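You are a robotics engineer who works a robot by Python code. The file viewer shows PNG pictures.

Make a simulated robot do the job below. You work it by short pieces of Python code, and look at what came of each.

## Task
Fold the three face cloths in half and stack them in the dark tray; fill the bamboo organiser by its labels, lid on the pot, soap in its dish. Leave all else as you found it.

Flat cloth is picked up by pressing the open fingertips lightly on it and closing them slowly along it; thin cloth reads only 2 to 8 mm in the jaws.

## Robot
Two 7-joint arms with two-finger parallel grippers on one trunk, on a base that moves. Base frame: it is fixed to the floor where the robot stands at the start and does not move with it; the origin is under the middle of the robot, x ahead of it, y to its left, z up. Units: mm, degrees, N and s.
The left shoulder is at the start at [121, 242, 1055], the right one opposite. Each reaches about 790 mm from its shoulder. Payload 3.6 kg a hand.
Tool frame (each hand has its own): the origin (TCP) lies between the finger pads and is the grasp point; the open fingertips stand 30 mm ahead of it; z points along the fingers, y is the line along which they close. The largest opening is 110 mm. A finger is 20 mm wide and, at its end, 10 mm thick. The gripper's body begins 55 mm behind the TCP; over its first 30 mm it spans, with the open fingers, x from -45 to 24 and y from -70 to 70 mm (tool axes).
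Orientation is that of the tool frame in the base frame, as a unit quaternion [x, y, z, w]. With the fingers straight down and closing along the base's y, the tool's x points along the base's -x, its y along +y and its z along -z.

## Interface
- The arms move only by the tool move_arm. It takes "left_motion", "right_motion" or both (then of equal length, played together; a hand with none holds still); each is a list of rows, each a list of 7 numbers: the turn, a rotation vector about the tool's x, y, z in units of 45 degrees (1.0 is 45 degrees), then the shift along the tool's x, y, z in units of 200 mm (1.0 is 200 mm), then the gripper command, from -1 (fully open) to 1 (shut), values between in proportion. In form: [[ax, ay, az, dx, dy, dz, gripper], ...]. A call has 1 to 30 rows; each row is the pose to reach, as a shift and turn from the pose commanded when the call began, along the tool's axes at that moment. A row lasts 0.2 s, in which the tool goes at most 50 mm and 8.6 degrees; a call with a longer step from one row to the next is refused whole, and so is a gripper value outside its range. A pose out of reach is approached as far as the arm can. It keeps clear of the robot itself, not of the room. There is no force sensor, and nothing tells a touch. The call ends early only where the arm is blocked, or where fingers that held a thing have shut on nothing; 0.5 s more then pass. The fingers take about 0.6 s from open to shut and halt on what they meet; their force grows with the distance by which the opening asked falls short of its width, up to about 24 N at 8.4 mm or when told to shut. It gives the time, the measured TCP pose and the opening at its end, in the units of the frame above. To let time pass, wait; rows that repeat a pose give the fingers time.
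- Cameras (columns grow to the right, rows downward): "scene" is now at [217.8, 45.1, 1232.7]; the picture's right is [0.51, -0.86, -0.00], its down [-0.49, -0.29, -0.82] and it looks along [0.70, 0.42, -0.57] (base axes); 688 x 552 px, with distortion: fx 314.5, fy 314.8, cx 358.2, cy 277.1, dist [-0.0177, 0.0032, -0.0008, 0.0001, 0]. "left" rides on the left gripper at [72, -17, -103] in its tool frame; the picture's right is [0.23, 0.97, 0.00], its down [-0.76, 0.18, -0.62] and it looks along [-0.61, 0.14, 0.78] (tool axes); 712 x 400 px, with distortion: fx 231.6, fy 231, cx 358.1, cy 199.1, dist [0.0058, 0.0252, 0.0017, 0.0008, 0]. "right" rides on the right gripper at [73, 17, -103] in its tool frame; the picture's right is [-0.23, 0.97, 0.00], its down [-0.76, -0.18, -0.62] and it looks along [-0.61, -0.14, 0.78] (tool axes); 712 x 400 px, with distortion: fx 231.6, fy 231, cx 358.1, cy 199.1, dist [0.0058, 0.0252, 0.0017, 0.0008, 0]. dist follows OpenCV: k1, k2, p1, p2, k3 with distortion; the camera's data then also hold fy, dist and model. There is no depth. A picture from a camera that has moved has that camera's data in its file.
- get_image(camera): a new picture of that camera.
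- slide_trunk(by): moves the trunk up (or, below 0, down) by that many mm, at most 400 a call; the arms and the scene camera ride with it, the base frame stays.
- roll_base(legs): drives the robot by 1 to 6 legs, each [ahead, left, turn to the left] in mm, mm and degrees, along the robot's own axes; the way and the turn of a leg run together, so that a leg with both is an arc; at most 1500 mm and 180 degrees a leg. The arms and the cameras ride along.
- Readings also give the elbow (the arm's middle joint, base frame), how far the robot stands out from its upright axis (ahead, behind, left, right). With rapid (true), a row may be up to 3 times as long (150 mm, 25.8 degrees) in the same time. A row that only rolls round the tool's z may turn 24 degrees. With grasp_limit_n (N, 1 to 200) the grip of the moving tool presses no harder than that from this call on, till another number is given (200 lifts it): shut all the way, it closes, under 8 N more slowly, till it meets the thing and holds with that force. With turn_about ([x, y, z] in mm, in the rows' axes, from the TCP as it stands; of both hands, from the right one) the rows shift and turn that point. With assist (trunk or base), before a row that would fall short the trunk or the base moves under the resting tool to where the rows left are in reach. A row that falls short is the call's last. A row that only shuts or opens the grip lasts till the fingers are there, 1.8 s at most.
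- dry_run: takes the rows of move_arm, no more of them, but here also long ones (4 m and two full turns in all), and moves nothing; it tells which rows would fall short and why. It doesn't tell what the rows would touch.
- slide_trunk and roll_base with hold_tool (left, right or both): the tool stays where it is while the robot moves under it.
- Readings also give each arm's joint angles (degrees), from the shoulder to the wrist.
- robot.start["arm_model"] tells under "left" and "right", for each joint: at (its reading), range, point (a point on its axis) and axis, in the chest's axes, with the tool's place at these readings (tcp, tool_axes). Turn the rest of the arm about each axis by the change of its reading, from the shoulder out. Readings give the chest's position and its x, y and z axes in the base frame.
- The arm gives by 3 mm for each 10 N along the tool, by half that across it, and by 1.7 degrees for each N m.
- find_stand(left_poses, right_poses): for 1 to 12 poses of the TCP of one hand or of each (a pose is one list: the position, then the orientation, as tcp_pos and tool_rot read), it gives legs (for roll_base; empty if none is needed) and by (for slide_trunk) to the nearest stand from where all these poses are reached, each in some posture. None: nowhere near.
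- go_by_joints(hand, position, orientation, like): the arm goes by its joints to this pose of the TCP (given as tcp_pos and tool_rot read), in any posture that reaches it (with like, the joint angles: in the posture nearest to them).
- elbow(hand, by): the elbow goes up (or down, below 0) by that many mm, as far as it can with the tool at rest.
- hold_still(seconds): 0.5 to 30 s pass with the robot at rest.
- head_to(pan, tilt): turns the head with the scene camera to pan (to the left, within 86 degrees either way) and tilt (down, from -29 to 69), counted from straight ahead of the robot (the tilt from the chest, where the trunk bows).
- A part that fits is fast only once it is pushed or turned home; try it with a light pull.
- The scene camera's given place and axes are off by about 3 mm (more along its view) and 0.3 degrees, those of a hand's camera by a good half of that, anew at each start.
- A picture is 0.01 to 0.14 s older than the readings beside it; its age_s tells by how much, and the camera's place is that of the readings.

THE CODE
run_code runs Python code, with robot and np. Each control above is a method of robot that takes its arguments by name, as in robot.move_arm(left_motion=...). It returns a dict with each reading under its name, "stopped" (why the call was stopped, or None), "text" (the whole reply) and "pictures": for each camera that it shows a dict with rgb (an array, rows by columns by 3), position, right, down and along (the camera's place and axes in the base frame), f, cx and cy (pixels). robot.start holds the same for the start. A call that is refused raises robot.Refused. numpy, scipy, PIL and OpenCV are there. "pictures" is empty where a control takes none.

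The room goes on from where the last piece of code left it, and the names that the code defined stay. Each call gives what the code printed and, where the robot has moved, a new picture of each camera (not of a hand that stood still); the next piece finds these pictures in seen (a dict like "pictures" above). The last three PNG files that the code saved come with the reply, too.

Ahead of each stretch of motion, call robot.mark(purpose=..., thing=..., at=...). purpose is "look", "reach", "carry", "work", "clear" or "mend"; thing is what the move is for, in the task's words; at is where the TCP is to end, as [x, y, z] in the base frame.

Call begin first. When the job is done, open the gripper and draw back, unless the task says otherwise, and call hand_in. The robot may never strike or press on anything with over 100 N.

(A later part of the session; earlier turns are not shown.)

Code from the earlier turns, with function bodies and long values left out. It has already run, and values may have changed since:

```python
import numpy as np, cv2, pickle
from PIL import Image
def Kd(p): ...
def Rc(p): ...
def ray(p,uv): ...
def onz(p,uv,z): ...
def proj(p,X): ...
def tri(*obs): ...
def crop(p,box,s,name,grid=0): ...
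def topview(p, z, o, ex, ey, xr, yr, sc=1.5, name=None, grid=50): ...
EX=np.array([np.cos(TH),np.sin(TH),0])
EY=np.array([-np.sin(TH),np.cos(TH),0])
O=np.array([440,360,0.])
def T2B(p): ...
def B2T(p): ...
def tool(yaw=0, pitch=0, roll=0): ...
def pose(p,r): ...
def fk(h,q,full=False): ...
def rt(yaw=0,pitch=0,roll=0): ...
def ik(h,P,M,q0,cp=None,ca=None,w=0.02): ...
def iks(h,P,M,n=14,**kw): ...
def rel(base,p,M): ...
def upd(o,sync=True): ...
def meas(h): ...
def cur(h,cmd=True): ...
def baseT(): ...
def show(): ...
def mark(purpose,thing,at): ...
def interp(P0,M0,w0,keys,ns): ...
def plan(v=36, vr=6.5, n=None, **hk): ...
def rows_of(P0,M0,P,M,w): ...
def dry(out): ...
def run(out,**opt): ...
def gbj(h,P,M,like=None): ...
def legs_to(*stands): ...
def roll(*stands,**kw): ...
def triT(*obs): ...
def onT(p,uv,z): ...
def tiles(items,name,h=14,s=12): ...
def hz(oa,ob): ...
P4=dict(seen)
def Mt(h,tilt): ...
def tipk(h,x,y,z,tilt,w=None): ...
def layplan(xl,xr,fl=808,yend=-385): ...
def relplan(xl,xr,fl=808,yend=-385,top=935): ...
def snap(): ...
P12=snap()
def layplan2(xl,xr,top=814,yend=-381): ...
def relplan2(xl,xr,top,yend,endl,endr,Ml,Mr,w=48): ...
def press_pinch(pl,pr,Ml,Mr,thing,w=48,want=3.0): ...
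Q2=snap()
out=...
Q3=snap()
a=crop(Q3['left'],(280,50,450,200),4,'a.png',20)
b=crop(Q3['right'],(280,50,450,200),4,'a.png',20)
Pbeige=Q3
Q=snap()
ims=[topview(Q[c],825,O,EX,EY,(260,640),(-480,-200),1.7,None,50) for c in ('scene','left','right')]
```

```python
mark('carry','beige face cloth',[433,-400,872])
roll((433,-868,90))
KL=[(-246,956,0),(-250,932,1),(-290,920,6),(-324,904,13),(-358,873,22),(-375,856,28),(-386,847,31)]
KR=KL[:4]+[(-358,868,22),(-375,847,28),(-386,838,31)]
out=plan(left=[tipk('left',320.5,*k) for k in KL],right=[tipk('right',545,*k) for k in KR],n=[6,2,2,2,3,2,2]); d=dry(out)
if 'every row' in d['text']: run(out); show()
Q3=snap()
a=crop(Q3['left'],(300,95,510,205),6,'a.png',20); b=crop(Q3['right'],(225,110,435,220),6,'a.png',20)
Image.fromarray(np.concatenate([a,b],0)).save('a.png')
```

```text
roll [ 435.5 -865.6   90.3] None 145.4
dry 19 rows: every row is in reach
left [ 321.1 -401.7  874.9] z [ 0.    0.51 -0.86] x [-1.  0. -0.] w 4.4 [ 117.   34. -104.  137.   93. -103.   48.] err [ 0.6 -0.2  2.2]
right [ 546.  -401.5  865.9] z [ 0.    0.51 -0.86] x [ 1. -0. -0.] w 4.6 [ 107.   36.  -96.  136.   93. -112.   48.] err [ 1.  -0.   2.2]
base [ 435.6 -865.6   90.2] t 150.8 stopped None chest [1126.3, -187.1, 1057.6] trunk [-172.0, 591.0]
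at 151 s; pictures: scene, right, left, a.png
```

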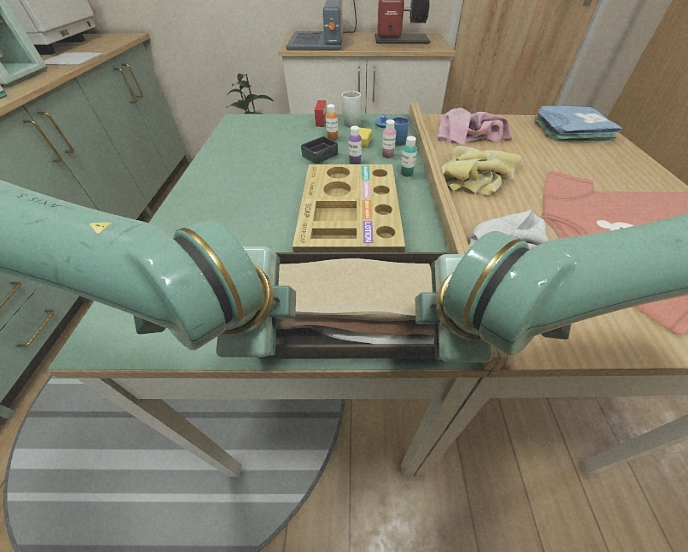

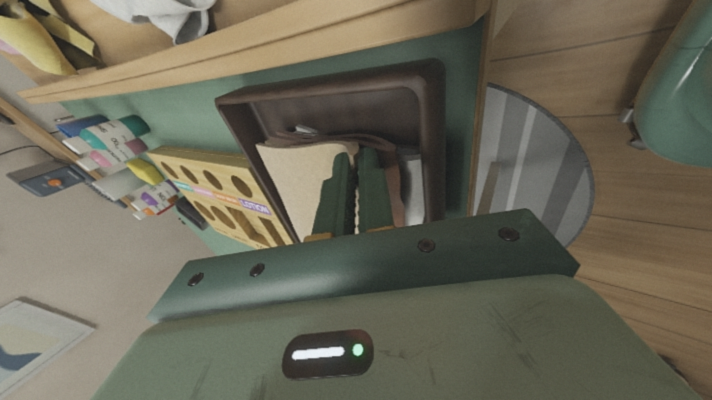

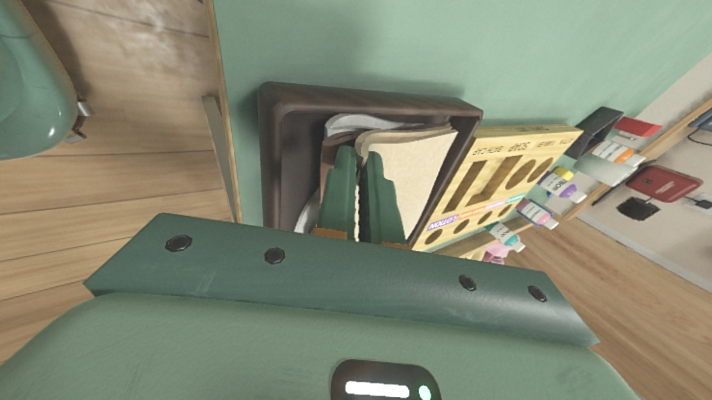

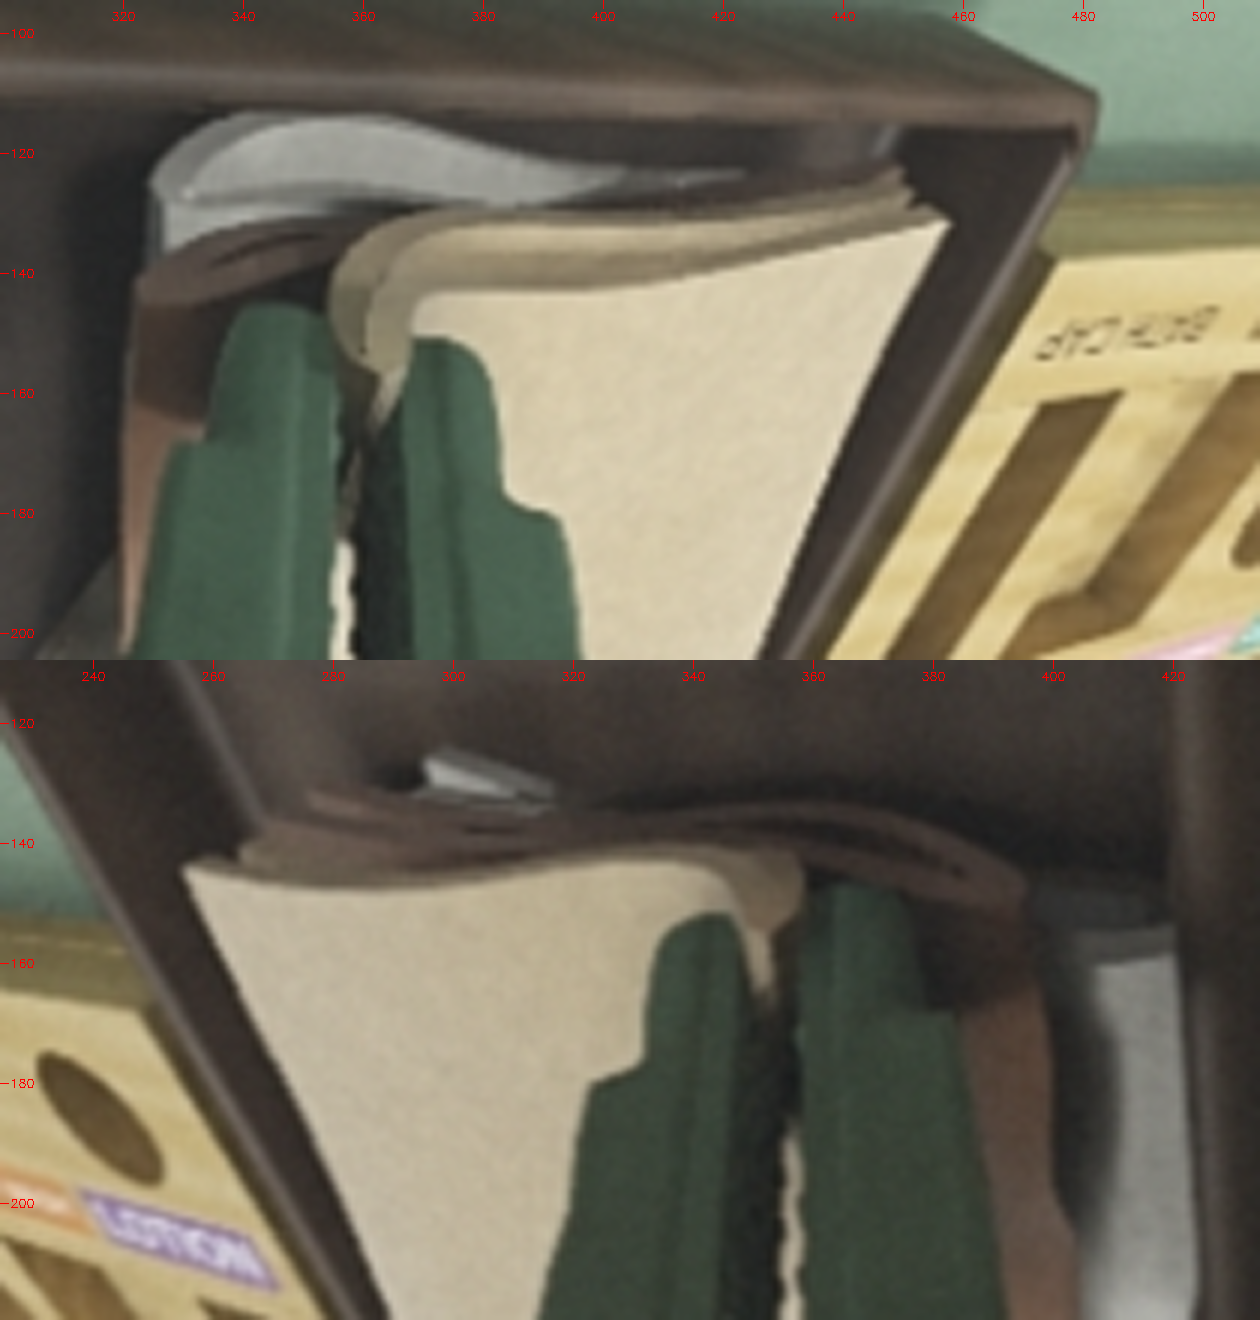

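```python
b=baseT()
kl=[(-388,847,31,20),(-408,870,31,22),(-422,915,16,40)]; kr=[(-388,839,31,20),(-408,862,31,22),(-422,912,16,40)]
out=plan(left=[tipk('left',320.5,*k) for k in kl]+[([b[0]-430,b[1]+335,1000],rt(0),60)],right=[tipk('right',545,*k) for k in kr]+[([b[0]+310,b[1]+380,985],rt(150),60)],n=[1,3,3,9]); d=dry(out)
if 'every row' in d['text']:
    mark('clear','beige face cloth',[b[0]-430,b[1]+335,1000]); run(out); show()
Q4=snap()
crop(Q4['scene'],(245,225,505,375),5,'a.png',20)
topview(Q4['scene'],835,O,EX,EY,(260,640),(-480,-200),2,'b.png',50);
```

```text
dry 17 rows: left hand would fall short: row 15, 16, 17 (row 15: joint 1, 5 at its end (1 is at the shoulder); short by 19.0 mm and 1.0 degrees; another posture of the arm reaches the last pose; with assist the robot looks for a place from which the rows are in reach)
at 151 s; pictures: scene, a.png, b.png
```

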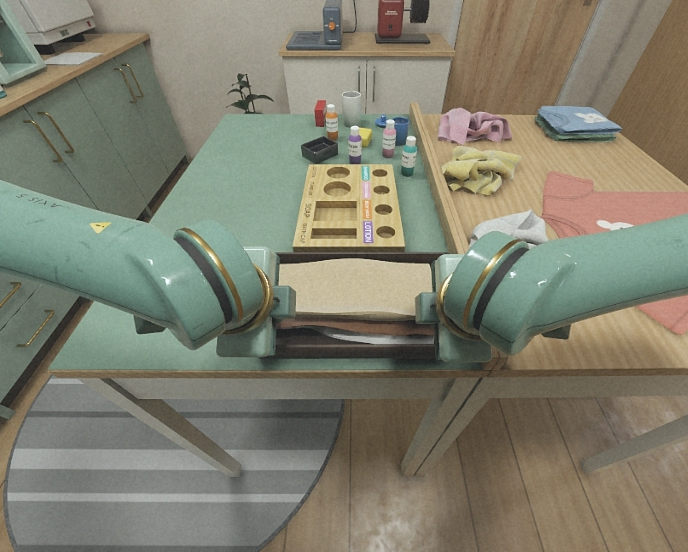

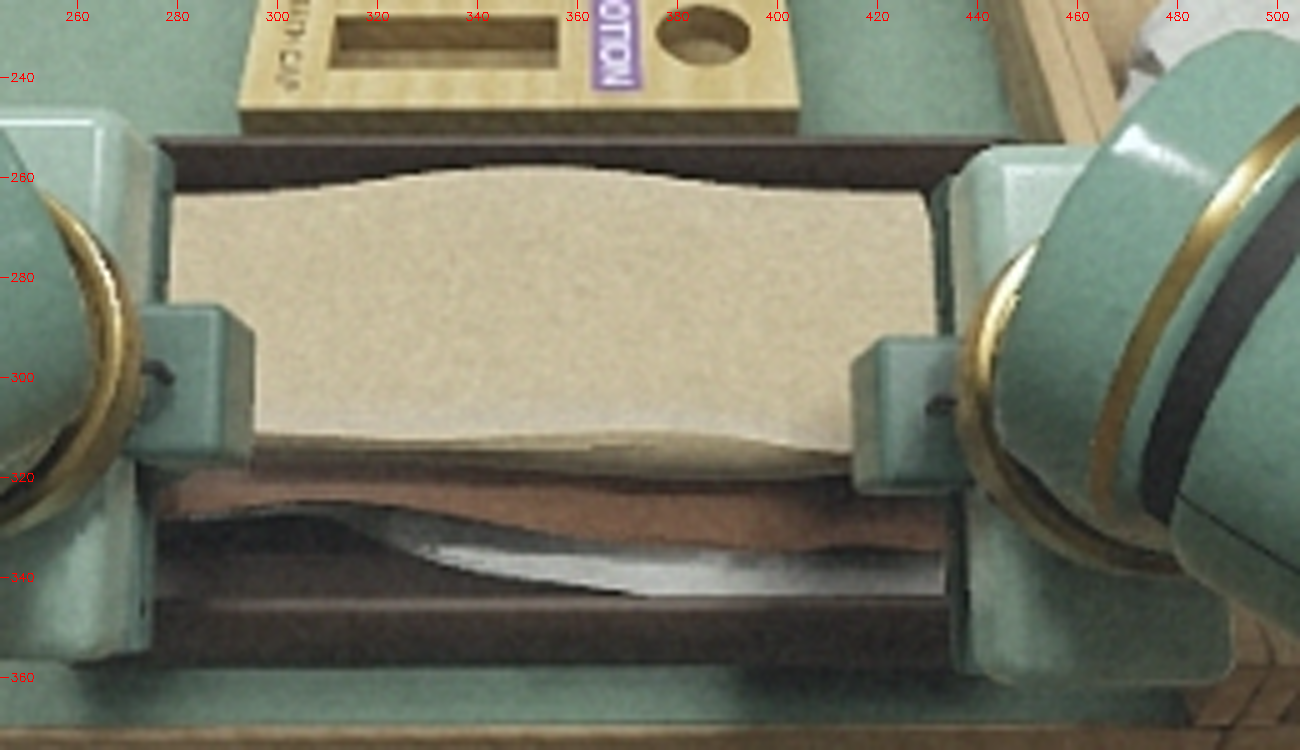

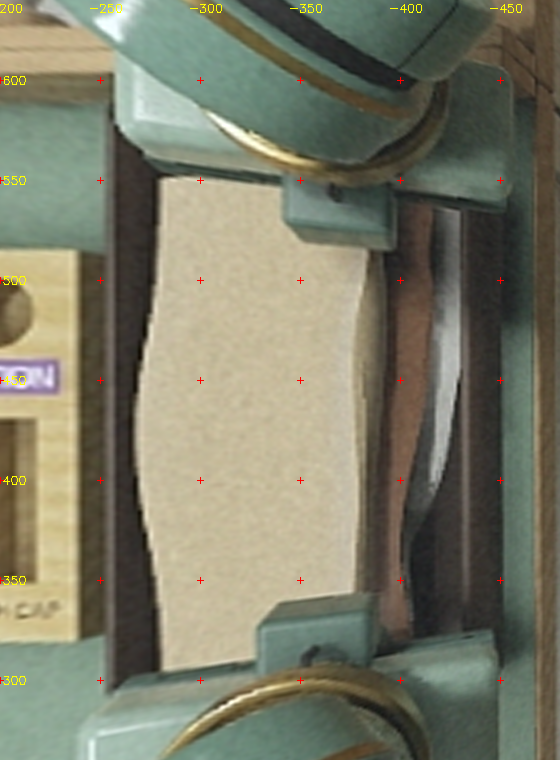

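```python
out=plan(left=[tipk('left',320.5,*k) for k in kl]+[([b[0]-270,b[1]+490,975],rt(0),60)],right=[tipk('right',545,*k) for k in kr]+[([b[0]+270,b[1]+430,965],rt(170),60)],n=[1,3,3,6]); d=dry(out)
if 'every row' in d['text']:
    mark('clear','beige face cloth',[b[0]-270,b[1]+490,975]); run(out); show()
Q4=snap()
crop(Q4['scene'],(245,225,505,375),5,'a.png',20)
topview(Q4['scene'],835,O,EX,EY,(260,640),(-480,-200),2,'b.png',50);
```

```text
dry 13 rows: every row is in reach
left [ 166.8 -376.3  976.9] z [-0. -0. -1.] x [-1.  0.  0.] w 59.6 [ 130.   56.  -97.  112.  147. -119.    6.] err [ 1.2 -0.7  1.9]
right [ 707.2 -436.4  966.7] z [-0. -0. -1.] x [ 0.98 -0.17 -0.  ] w 59.6 [ 126.   65.  -91.  126.  149. -122.   25.] err [ 1.6 -0.9  1.7]
base [ 435.6 -865.6   90.2] t 154.1 stopped None chest [1126.3, -187.2, 1057.6] trunk [-172.0, 591.0]
at 154 s; pictures: scene, right, left, a.png, b.png
```

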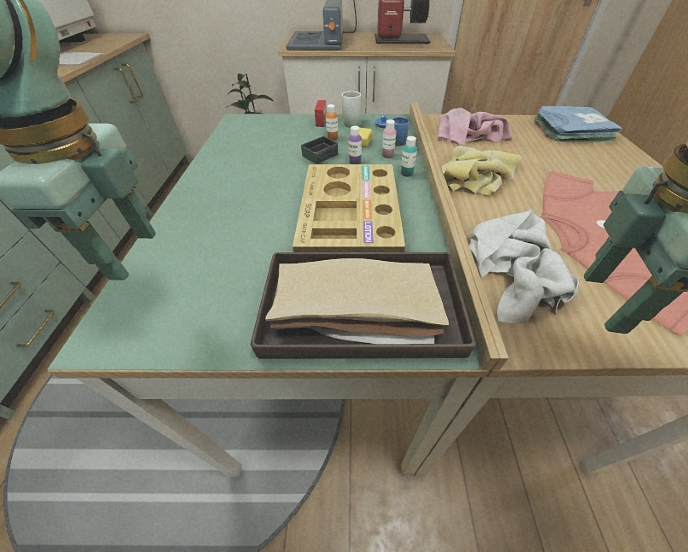

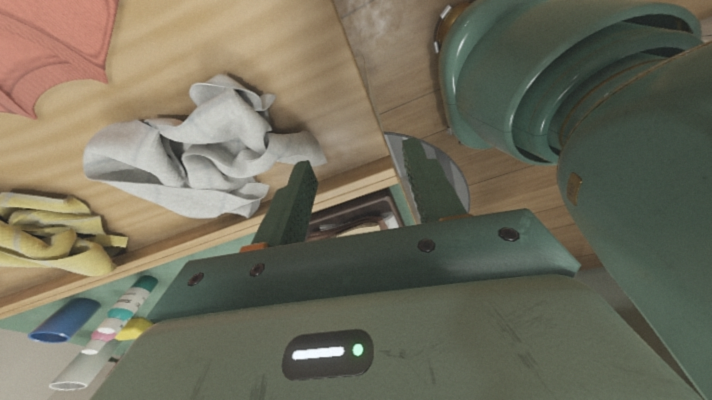

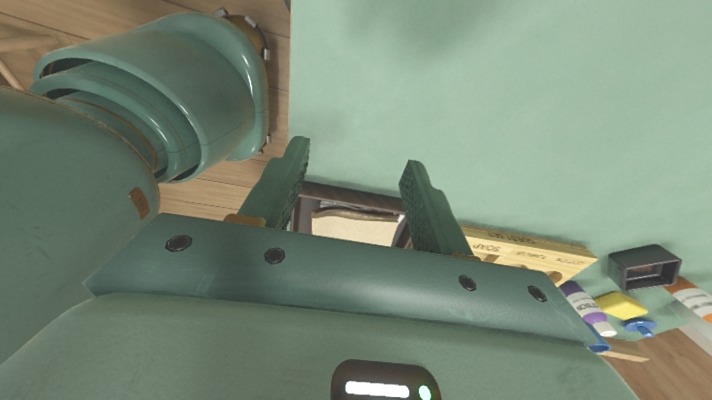

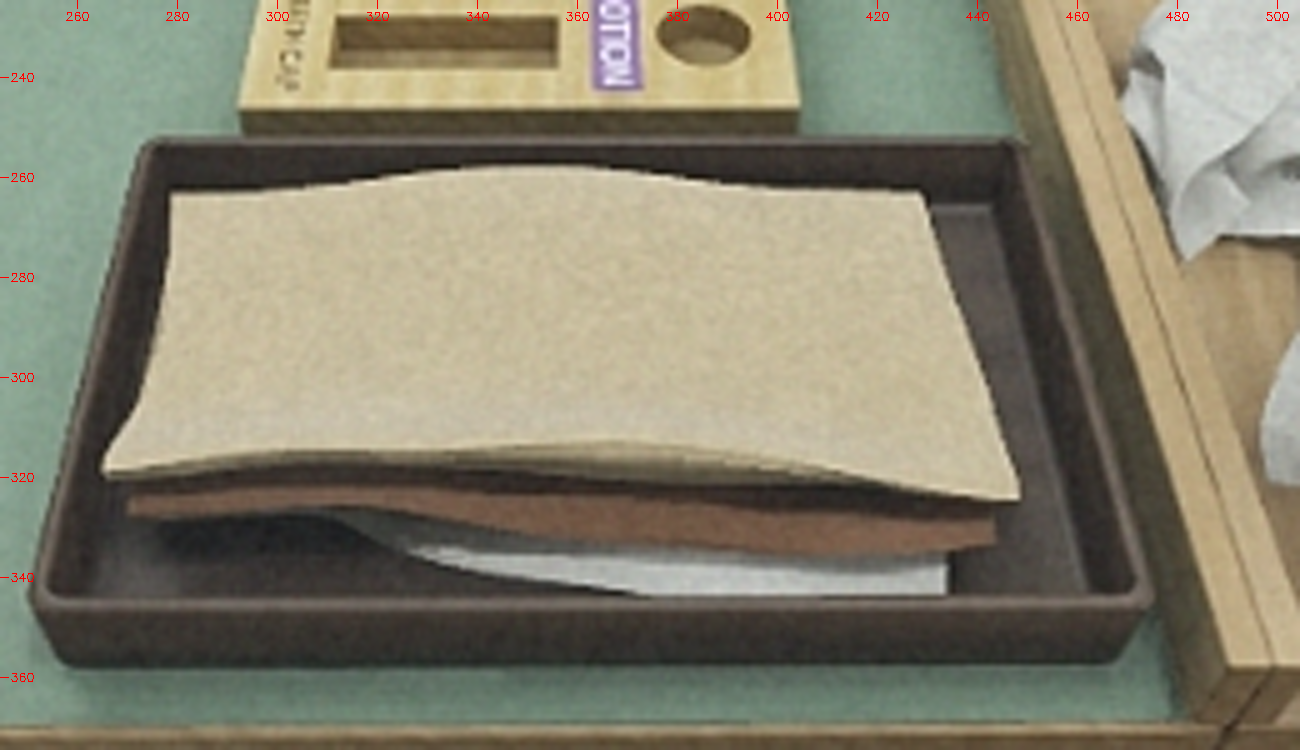

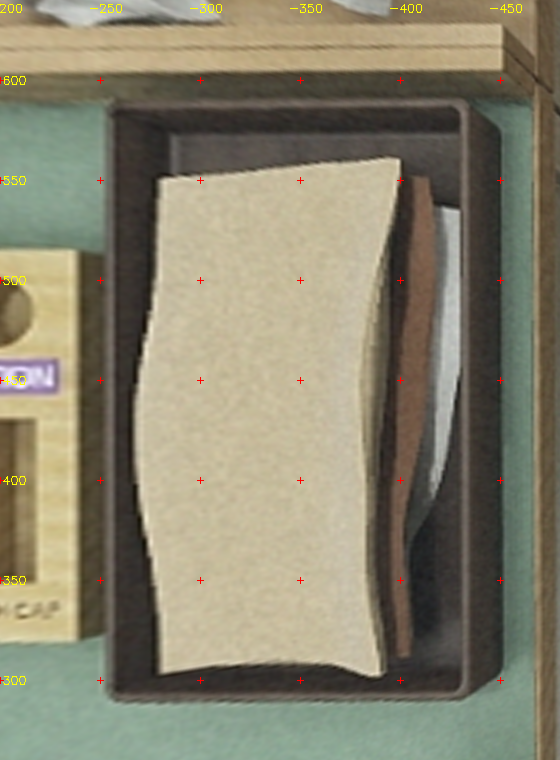

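```python
a=crop(Q4['left'],(280,170,430,250),8,'a.png',20); b_=crop(Q4['right'],(280,170,430,250),8,'a.png',20)
Image.fromarray(np.concatenate([a,b_],0)).save('a.png')
print(triT((Q4['scene'],(265,318)),(Q4['left'],(311,215))))
crop(P4['scene'],(285,160,485,290),7,'b.png',10)
crop(Q4['scene'],(290,85,430,260),7,'c.png',10);
```

```text
(array([ 309. , -406.3,  856.9]), [2.0, 2.0])
at 154 s; pictures: a.png, b.png, c.png
```

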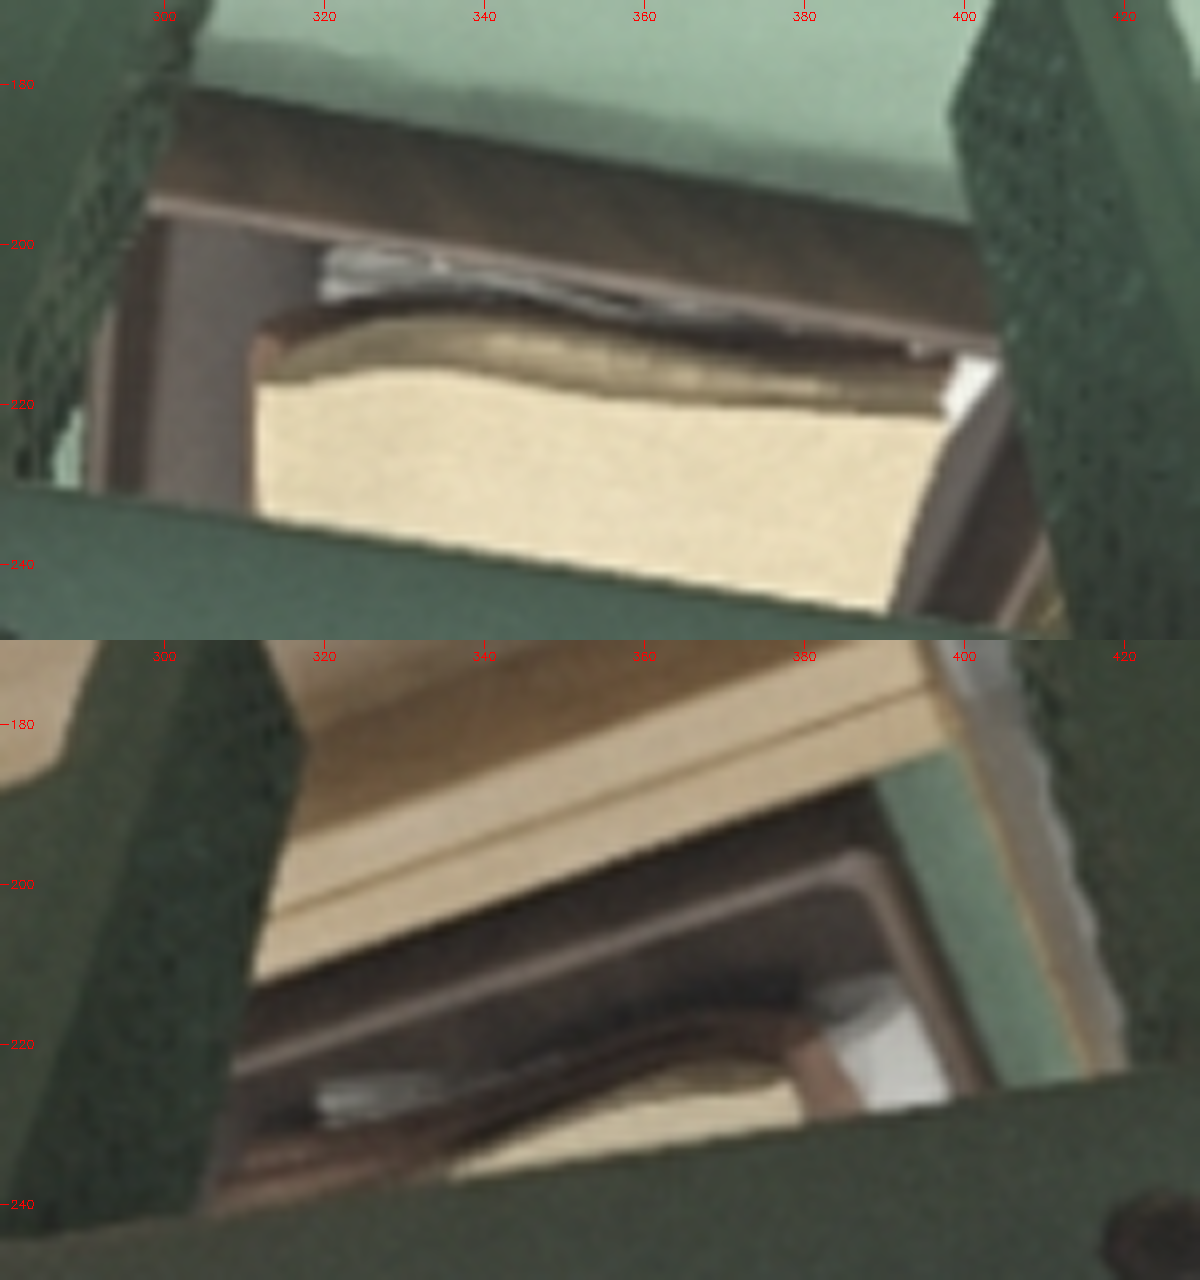

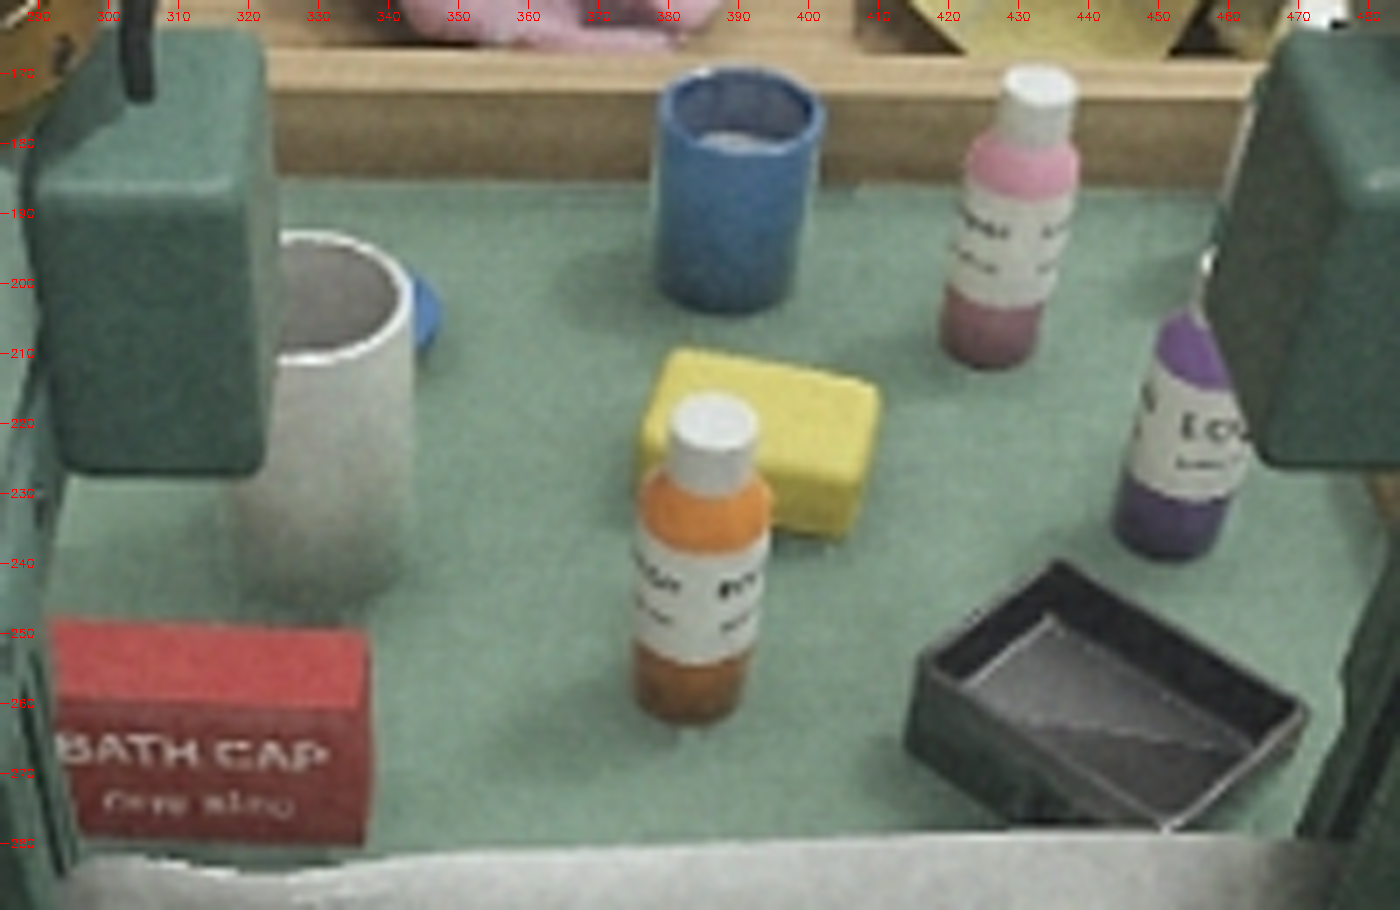

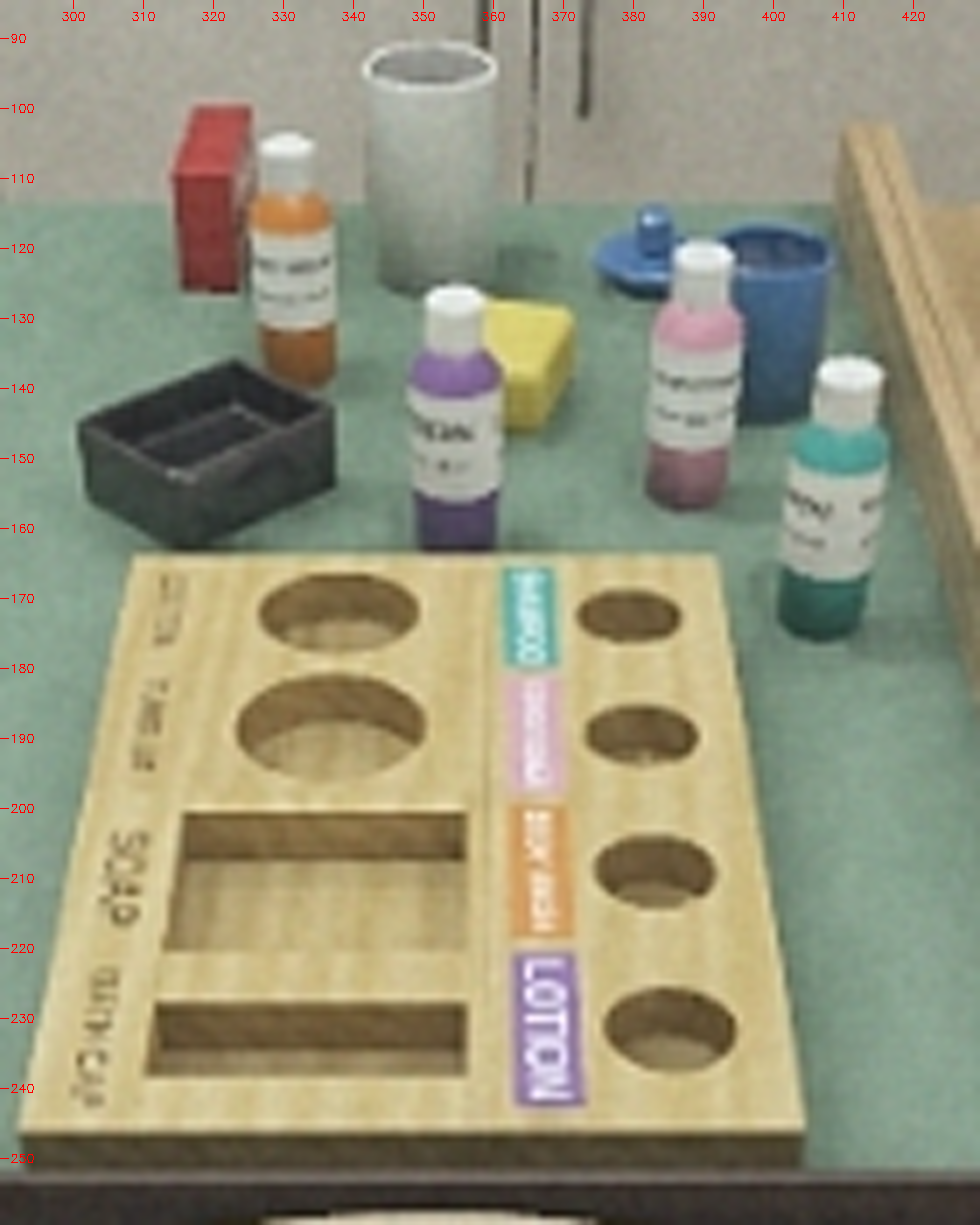

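```python
A_,B_,C_=P4['scene'],Q4['scene'],Pbeige['scene']
F={'orange':[(A_,(386.5,220)),(B_,(330.5,105.3))],'pink':[(A_,(432.8,172)),(B_,(390,120.7))],
'purple':[(C_,(290.5,191)),(B_,(354.5,127.3))],'teal':[(C_,(326,158)),(B_,(411,138))],
'pot':[(A_,(390.3,175.3)),(B_,(399.7,120.3))],'tumbler':[(A_,(328.3,202)),(B_,(351,93.8))],
'knob':[(B_,(383,115)),(P4['right'],(182,239))],
'dishA':[(A_,(435.7,240)),(B_,(337.3,142.5))],'dishB':[(A_,(471,261.5)),(B_,(315,153.5))],'dishC':[(A_,(451,278)),(B_,(301,146))],'dishD':[(A_,(416,254)),(B_,(323,136.3))],
'boxNR':[(A_,(337.5,260)),(B_,(314.3,109.5))],'boxFR':[(A_,(337,249.7)),(B_,(323,109.5))],'boxNRbot':[(A_,(336.8,280.5)),(B_,(315.5,126))],
'soapFR':[(A_,(409.5,215)),(B_,(365,138))],'org1':[(C_,(322,256)),(B_,(308.5,164))],'org2':[(C_,(330,193)),(B_,(392,163.8))]}
for k,v in F.items(): print(k,triT(*v))
ims=[topview(p,831,O,EX,EY,(290,550),(-250,100),2,None,50) for p in (Q4['scene'],Pbeige['scene'],Pbeige['right'],P12['left'])]
Image.fromarray(np.concatenate([np.concatenate(ims[:2],1),np.concatenate(ims[2:],1)],0)).save('a.png')
crop(P4['right'],(0,40,320,300),4,'b.png',20);crop(P4['left'],(440,70,680,290),5,'c.png',20);
```

```text
orange (array([361.1, 263.9, 888.9]), [1.8, 1.8])
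pink (array([514.1, 163.9, 887.8]), [1.4, 1.4])
purple (array([426.6, 121.6, 890. ]), [2.0, 2.0])
teal (array([555. ,  67.4, 888. ]), [1.4, 1.4])
pot (array([548.4, 242. , 858.7]), [2.0, 2.0])
tumbler (array([414.4, 361.9, 885.6]), [1.4, 1.4])
knob (array([508.9, 348.5, 829.5]), [0.9, 0.9])
dishA (array([380.6, 169. , 830.3]), [1.2, 1.2])
dishB (array([327.7, 116. , 827.6]), [2.6, 2.6])
dishC (array([288.2, 157.8, 827.9]), [3.7, 3.7])
dishD (array([341.3, 208.9, 830.4]), [3.1, 3.1])
boxNR (array([306.6, 342.2, 850.3]), [2.3, 2.3])
boxFR (array([331.8, 344.2, 849.3]), [2.0, 2.0])
boxNRbot (array([305.3, 345. , 801.6]), [2.6, 2.6])
soapFR (array([454.9, 207.4, 826.6]), [3.1, 3.1])
org1 (array([317.5,  58.9, 830.8]), [3.0, 3.0])
org2 (array([516. ,  60.2, 828.9]), [1.2, 1.2])
at 154 s; pictures: a.png, b.png, c.png
```

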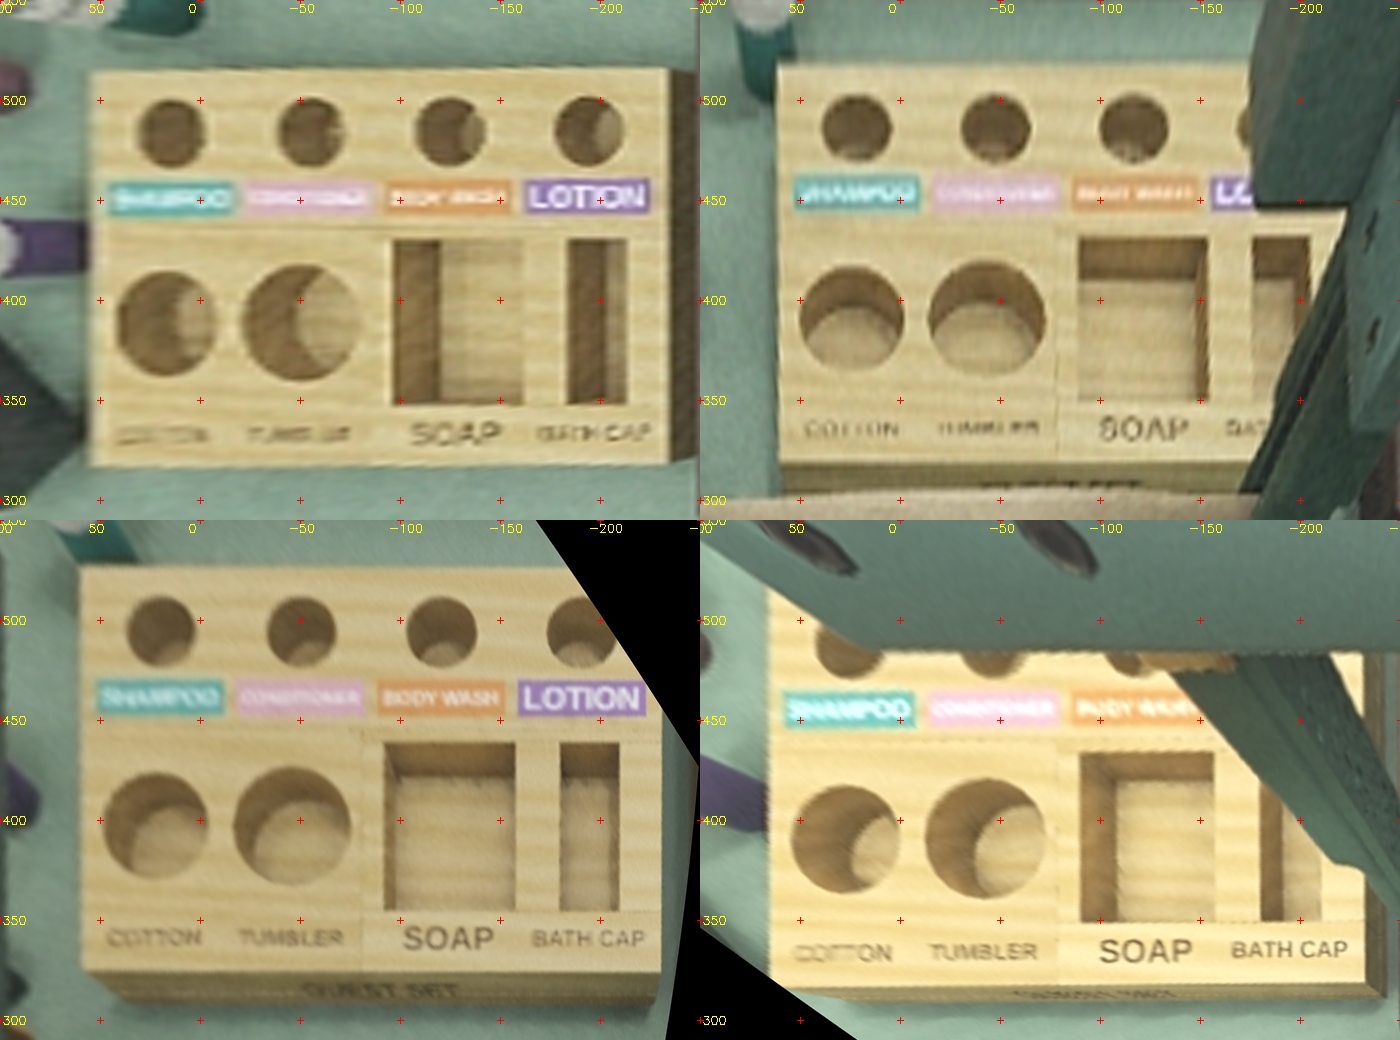

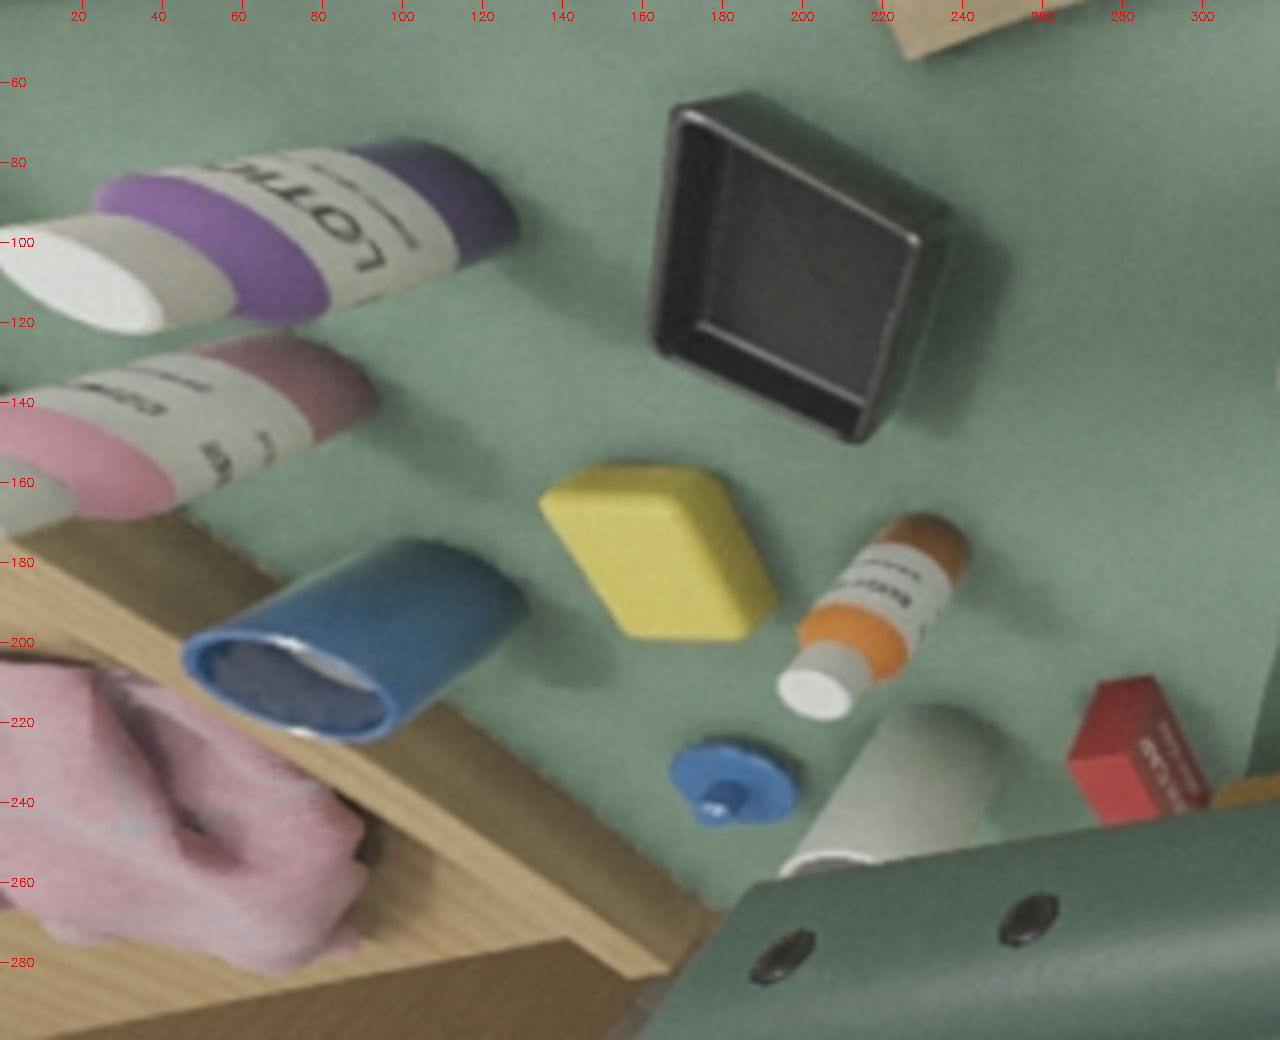

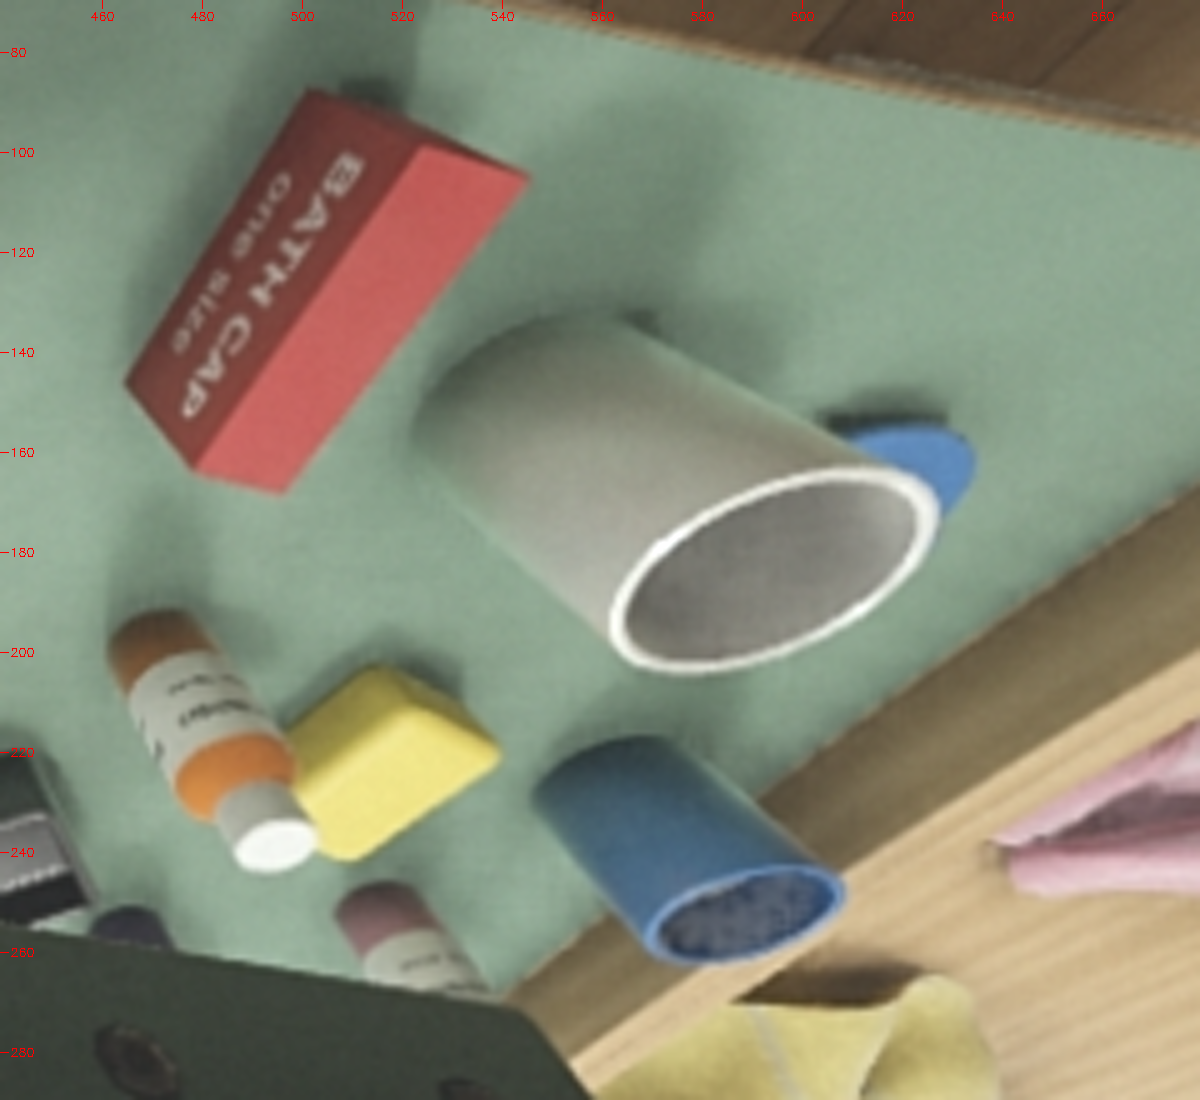

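```python
CP0=np.array([102.7,0.2,1069.]); 
pts={'teal':(555,67,865),'pink':(514,164,865),'pot':(548,242,865),'lid':(509,349,845),'tumb':(414,362,880),'box':(319,380,850),'orange':(361,264,865),'dish':(334,163,845),
'hS':(487,20,940),'hL':(487,-190,940),'hLlow':(487,-190,875),'slot':(390,-192,860),'cot':(390,22,880),'potUp':(548,242,950)}
for base in[(-255,20,-45),(-245,-30,-35),(-240,-60,-25)]:
    print(base); q=np.array([120,45,-95,100,140,-115,10.])
    for k,p in pts.items():
        pp,m=rel(base,p,rt(-90)); q1,e,el=ik('left',pp,m,q,cp=CP0); print('  ',k,pp.round(),q1.round(),round(e,1),el.round())
```

```text
(-255, 20, -45)
   teal [540. 606. 865.] [ 110.   68.  -97.   57.  127. -107.  -22.] 0.0 [ 263.  521. 1063.]
   pink [442. 646. 865.] [ 114.   87.  -99.   74.  125. -108.  -24.] 0.0 [ 168.  552. 1059.]
   pot [411. 725. 865.] [ 113.   84.  -99.   53.  126. -108.  -42.] 0.0 [ 181.  549. 1060.]
   lid [308. 773. 845.] [ 117.   96. -103.   53.  124. -105.  -55.] 0.0 [ 118.  555. 1050.]
   tumb [231. 715. 880.] [ 126.  117.  -94.   84.  125. -127.  -34.] 0.0 [  12.  533. 1017.]
   box [151. 660. 850.] [ 127.  136.  -95.  103.  124. -129.  -32.] 0.0 [-68. 480. 983.]
   orange [263. 608. 865.] [ 122.  121.  -97.  110.  126. -121.  -15.] 0.0 [ -11.  523. 1018.]
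   dish [315. 518. 845.] [ 117.  113. -102.  123.  121. -111.    1.] 0.0 [  27.  540. 1033.]
   hS [525. 525. 940.] [ 121.   73.  -96.   80.  135. -122.    4.] 0.0 [ 239.  531. 1085.]
   hL [673. 376. 940.] [ 117.   36.  -97.   48.  136. -117.    5.] 0.0 [ 386.  403. 1102.]
   hLlow [673. 376. 875.] [ 110.   38.  -97.   50.  130. -107.    1.] 0.0 [ 386.  409. 1072.]
   slot [606. 306. 860.] [ 112.   47.  -99.   83.  126. -102.   22.] 0.0 [ 355.  449. 1074.]
   cot [455. 457. 880.] [ 117.   84.  -98.  109.  128. -111.   15.] 0.0 [ 180.  549. 1063.]
   potUp [411. 725. 950.] [ 124.   82.  -92.   50.  129. -130.  -31.] 0.0 [ 191.  546. 1078.]
(-245, -30, -35)
   teal [600. 538. 865.] [ 109.   57.  -95.   53.  127. -107.  -25.] 0.0 [ 315.  488. 1062.]
   pink [510. 594. 865.] [ 111.   76.  -97.   70.  126. -107.  -27.] 0.0 [ 227.  537. 1063.]
   pot [494. 678. 865.] [ 109.   72.  -96.   47.  127. -107.  -46.] 0.0 [ 245.  530. 1061.]
   lid [400. 743. 845.] [ 109.   83.  -99.   47.  127. -103.  -59.] 0.0 [ 187.  548. 1056.]
   tumb [315. 699. 880.] [ 123.  106.  -98.   80.  125. -120.  -40.] 0.0 [  69.  550. 1037.]
   box [227. 659. 850.] [ 126.  125.  -99.  100.  123. -123.  -37.] 0.0 [ -21.  515. 1000.]
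   orange [328. 588. 865.] [ 121.  111. -100.  107.  125. -117.  -19.] 0.0 [  43.  544. 1032.]
   dish [364. 490. 845.] [ 116.  103. -103.  121.  121. -107.   -3.] 0.0 [  81.  552. 1044.]
   hS [571. 461. 940.] [ 119.   63.  -96.   77.  135. -120.    0.] 0.0 [ 287.  505. 1093.]
   hL [691. 289. 940.] [ 116.   26.  -96.   45.  136. -116.    3.] 0.0 [ 411.  353. 1103.]
   hLlow [691. 289. 875.] [ 110.   28.  -97.   48.  130. -107.   -1.] 0.0 [ 411.  360. 1071.]
   slot [613. 232. 860.] [ 111.   38.  -98.   82.  126. -102.   21.] 0.0 [ 386.  409. 1074.]
   cot [490. 407. 880.] [ 115.   75.  -98.  107.  127. -109.   12.] 0.0 [ 231.  535. 1070.]
   potUp [494. 678. 950.] [ 120.   70.  -93.   43.  130. -126.  -38.] 0.0 [ 254.  524. 1089.]
(-240, -60, -25)
   teal [667. 451. 865.] [ 108.   40.  -94.   40.  128. -107.  -31.] 0.0 [ 379.  420. 1061.]
   pink [589. 522. 865.] [ 108.   61.  -94.   62.  126. -107.  -29.] 0.0 [ 300.  499. 1062.]
   pot [587. 607. 865.] [ 108.   54.  -94.   34.  127. -108.  -51.] 0.0 [ 327.  478. 1059.]
   lid [506. 687. 845.] [ 105.   66.  -95.   36.  127. -104.  -63.] 0.0 [ 273.  516. 1052.]
   tumb [414. 659. 880.] [ 117.   91.  -98.   76.  126. -113.  -43.] 0.0 [ 145.  554. 1058.]
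   box [321. 635. 850.] [ 123.  110. -103.   97.  122. -114.  -40.] 0.0 [  46.  544. 1028.]
   orange [408. 548. 865.] [ 117.   96. -100.  103.  125. -111.  -22.] 0.0 [ 118.  555. 1051.]
   dish [426. 445. 845.] [ 113.   89. -101.  116.  121. -104.   -5.] 0.0 [ 158.  553. 1056.]
   hS [625. 380. 940.] [ 117.   48.  -94.   69.  135. -118.   -4.] 0.0 [ 347.  455. 1098.]
   hL [714. 189. 940.] [ 114.    6.  -95.   24.  137. -118.   -8.] 0.1 [ 432.  248. 1098.]
   hLlow [714. 189. 875.] [ 109.    9.  -97.   30.  131. -108.  -10.] 0.1 [ 434.  263. 1067.]
   slot [627. 147. 860.] [ 110.   25.  -97.   74.  127. -103.   16.] 0.0 [ 417.  345. 1072.]
   cot [536. 341. 880.] [ 113.   61.  -97.  101.  127. -108.    9.] 0.0 [ 296.  501. 1075.]
   potUp [587. 607. 950.] [ 118.   51.  -94.   27.  131. -122.  -47.] 0.1 [ 338.  465. 1098.]
at 154 s; pictures: none, as the robot has not moved
```

```python
mark('reach','shampoo bottle',[304,-66,975])
roll((-300,-600,0),(-252,-45,-31))
upd(robot.head_to(pan=42,tilt=40)); show()
```

```text
roll [-234.4  -43.6  -32. ] None 163.1
left [322.9 -78.5 978.7] z [ 0.  0. -1.] x [0.53 0.85 0.  ] w 59.6 [ 129.   56.  -97.  112.  146. -119.    6.] 
right [ -14.3 -504.7  968.1] z [-0.  0. -1.] x [-0.67 -0.74  0.  ] w 59.6 [ 125.   65.  -91.  126.  148. -122.   24.] 
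base [-234.5  -43.7  -32. ] t 164.6 stopped None chest [341.1, 212.8, 1064.0] trunk [-171.0, 592.0]
at 165 s; pictures: scene, right, left
```

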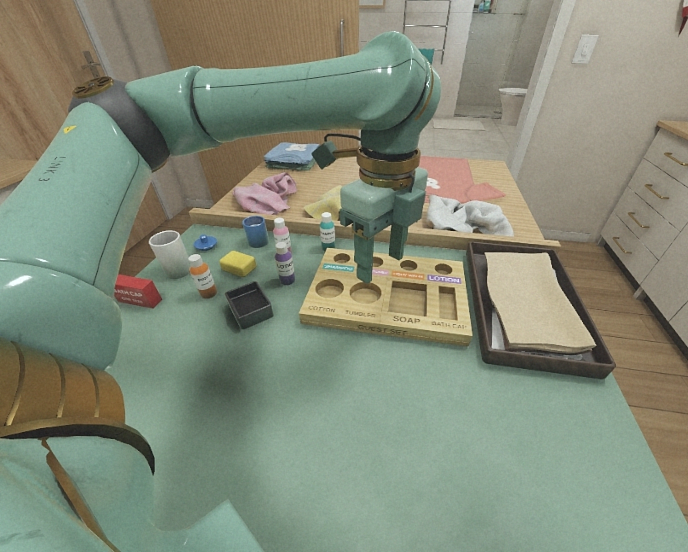

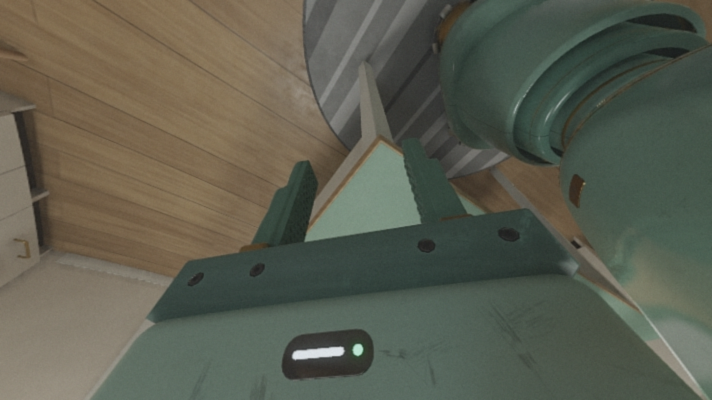

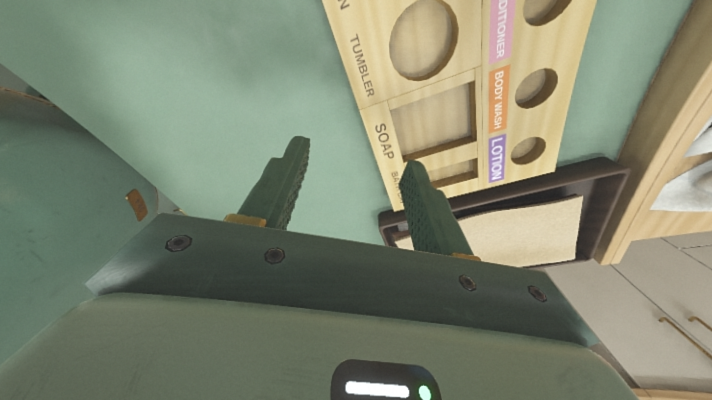

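```python
W0=snap()
ims=[topview(p,z,O,EX,EY,(290,550),(-250,100),2,None,50) for p,z in ((W0['scene'],831),(W0['left'],833))]
Image.fromarray(np.concatenate(ims,1)).save('a.png')
crop(W0['scene'],(105,200,345,340),6,'b.png',10)
l=W0['left']; s=W0['scene']
print(triT((s,(392,281)),(l,(474,79.5))),triT((s,(388.5,308)),(l,(389.5,109))),triT((s,(444,270)),(l,(528,150))),triT((s,(408,266)),(l,(536,88))),triT((s,(366,292)),(l,(424,38))))
crop(W0['scene'],(295,240,485,350),7,'c.png',10);
```

```text
(array([438.6, -92. , 825.9]), [2.9, 2.9]) (array([353.4, -91.3, 835.4]), [0.5, 0.5]) (array([ 495.8, -193.2,  824.3]), [4.1, 4.1]) (array([ 495.4, -120.6,  824.6]), [4.2, 4.2]) (array([398.9, -44.6, 823.6]), [0.0, 0.0])
at 165 s; pictures: a.png, b.png, c.png
```

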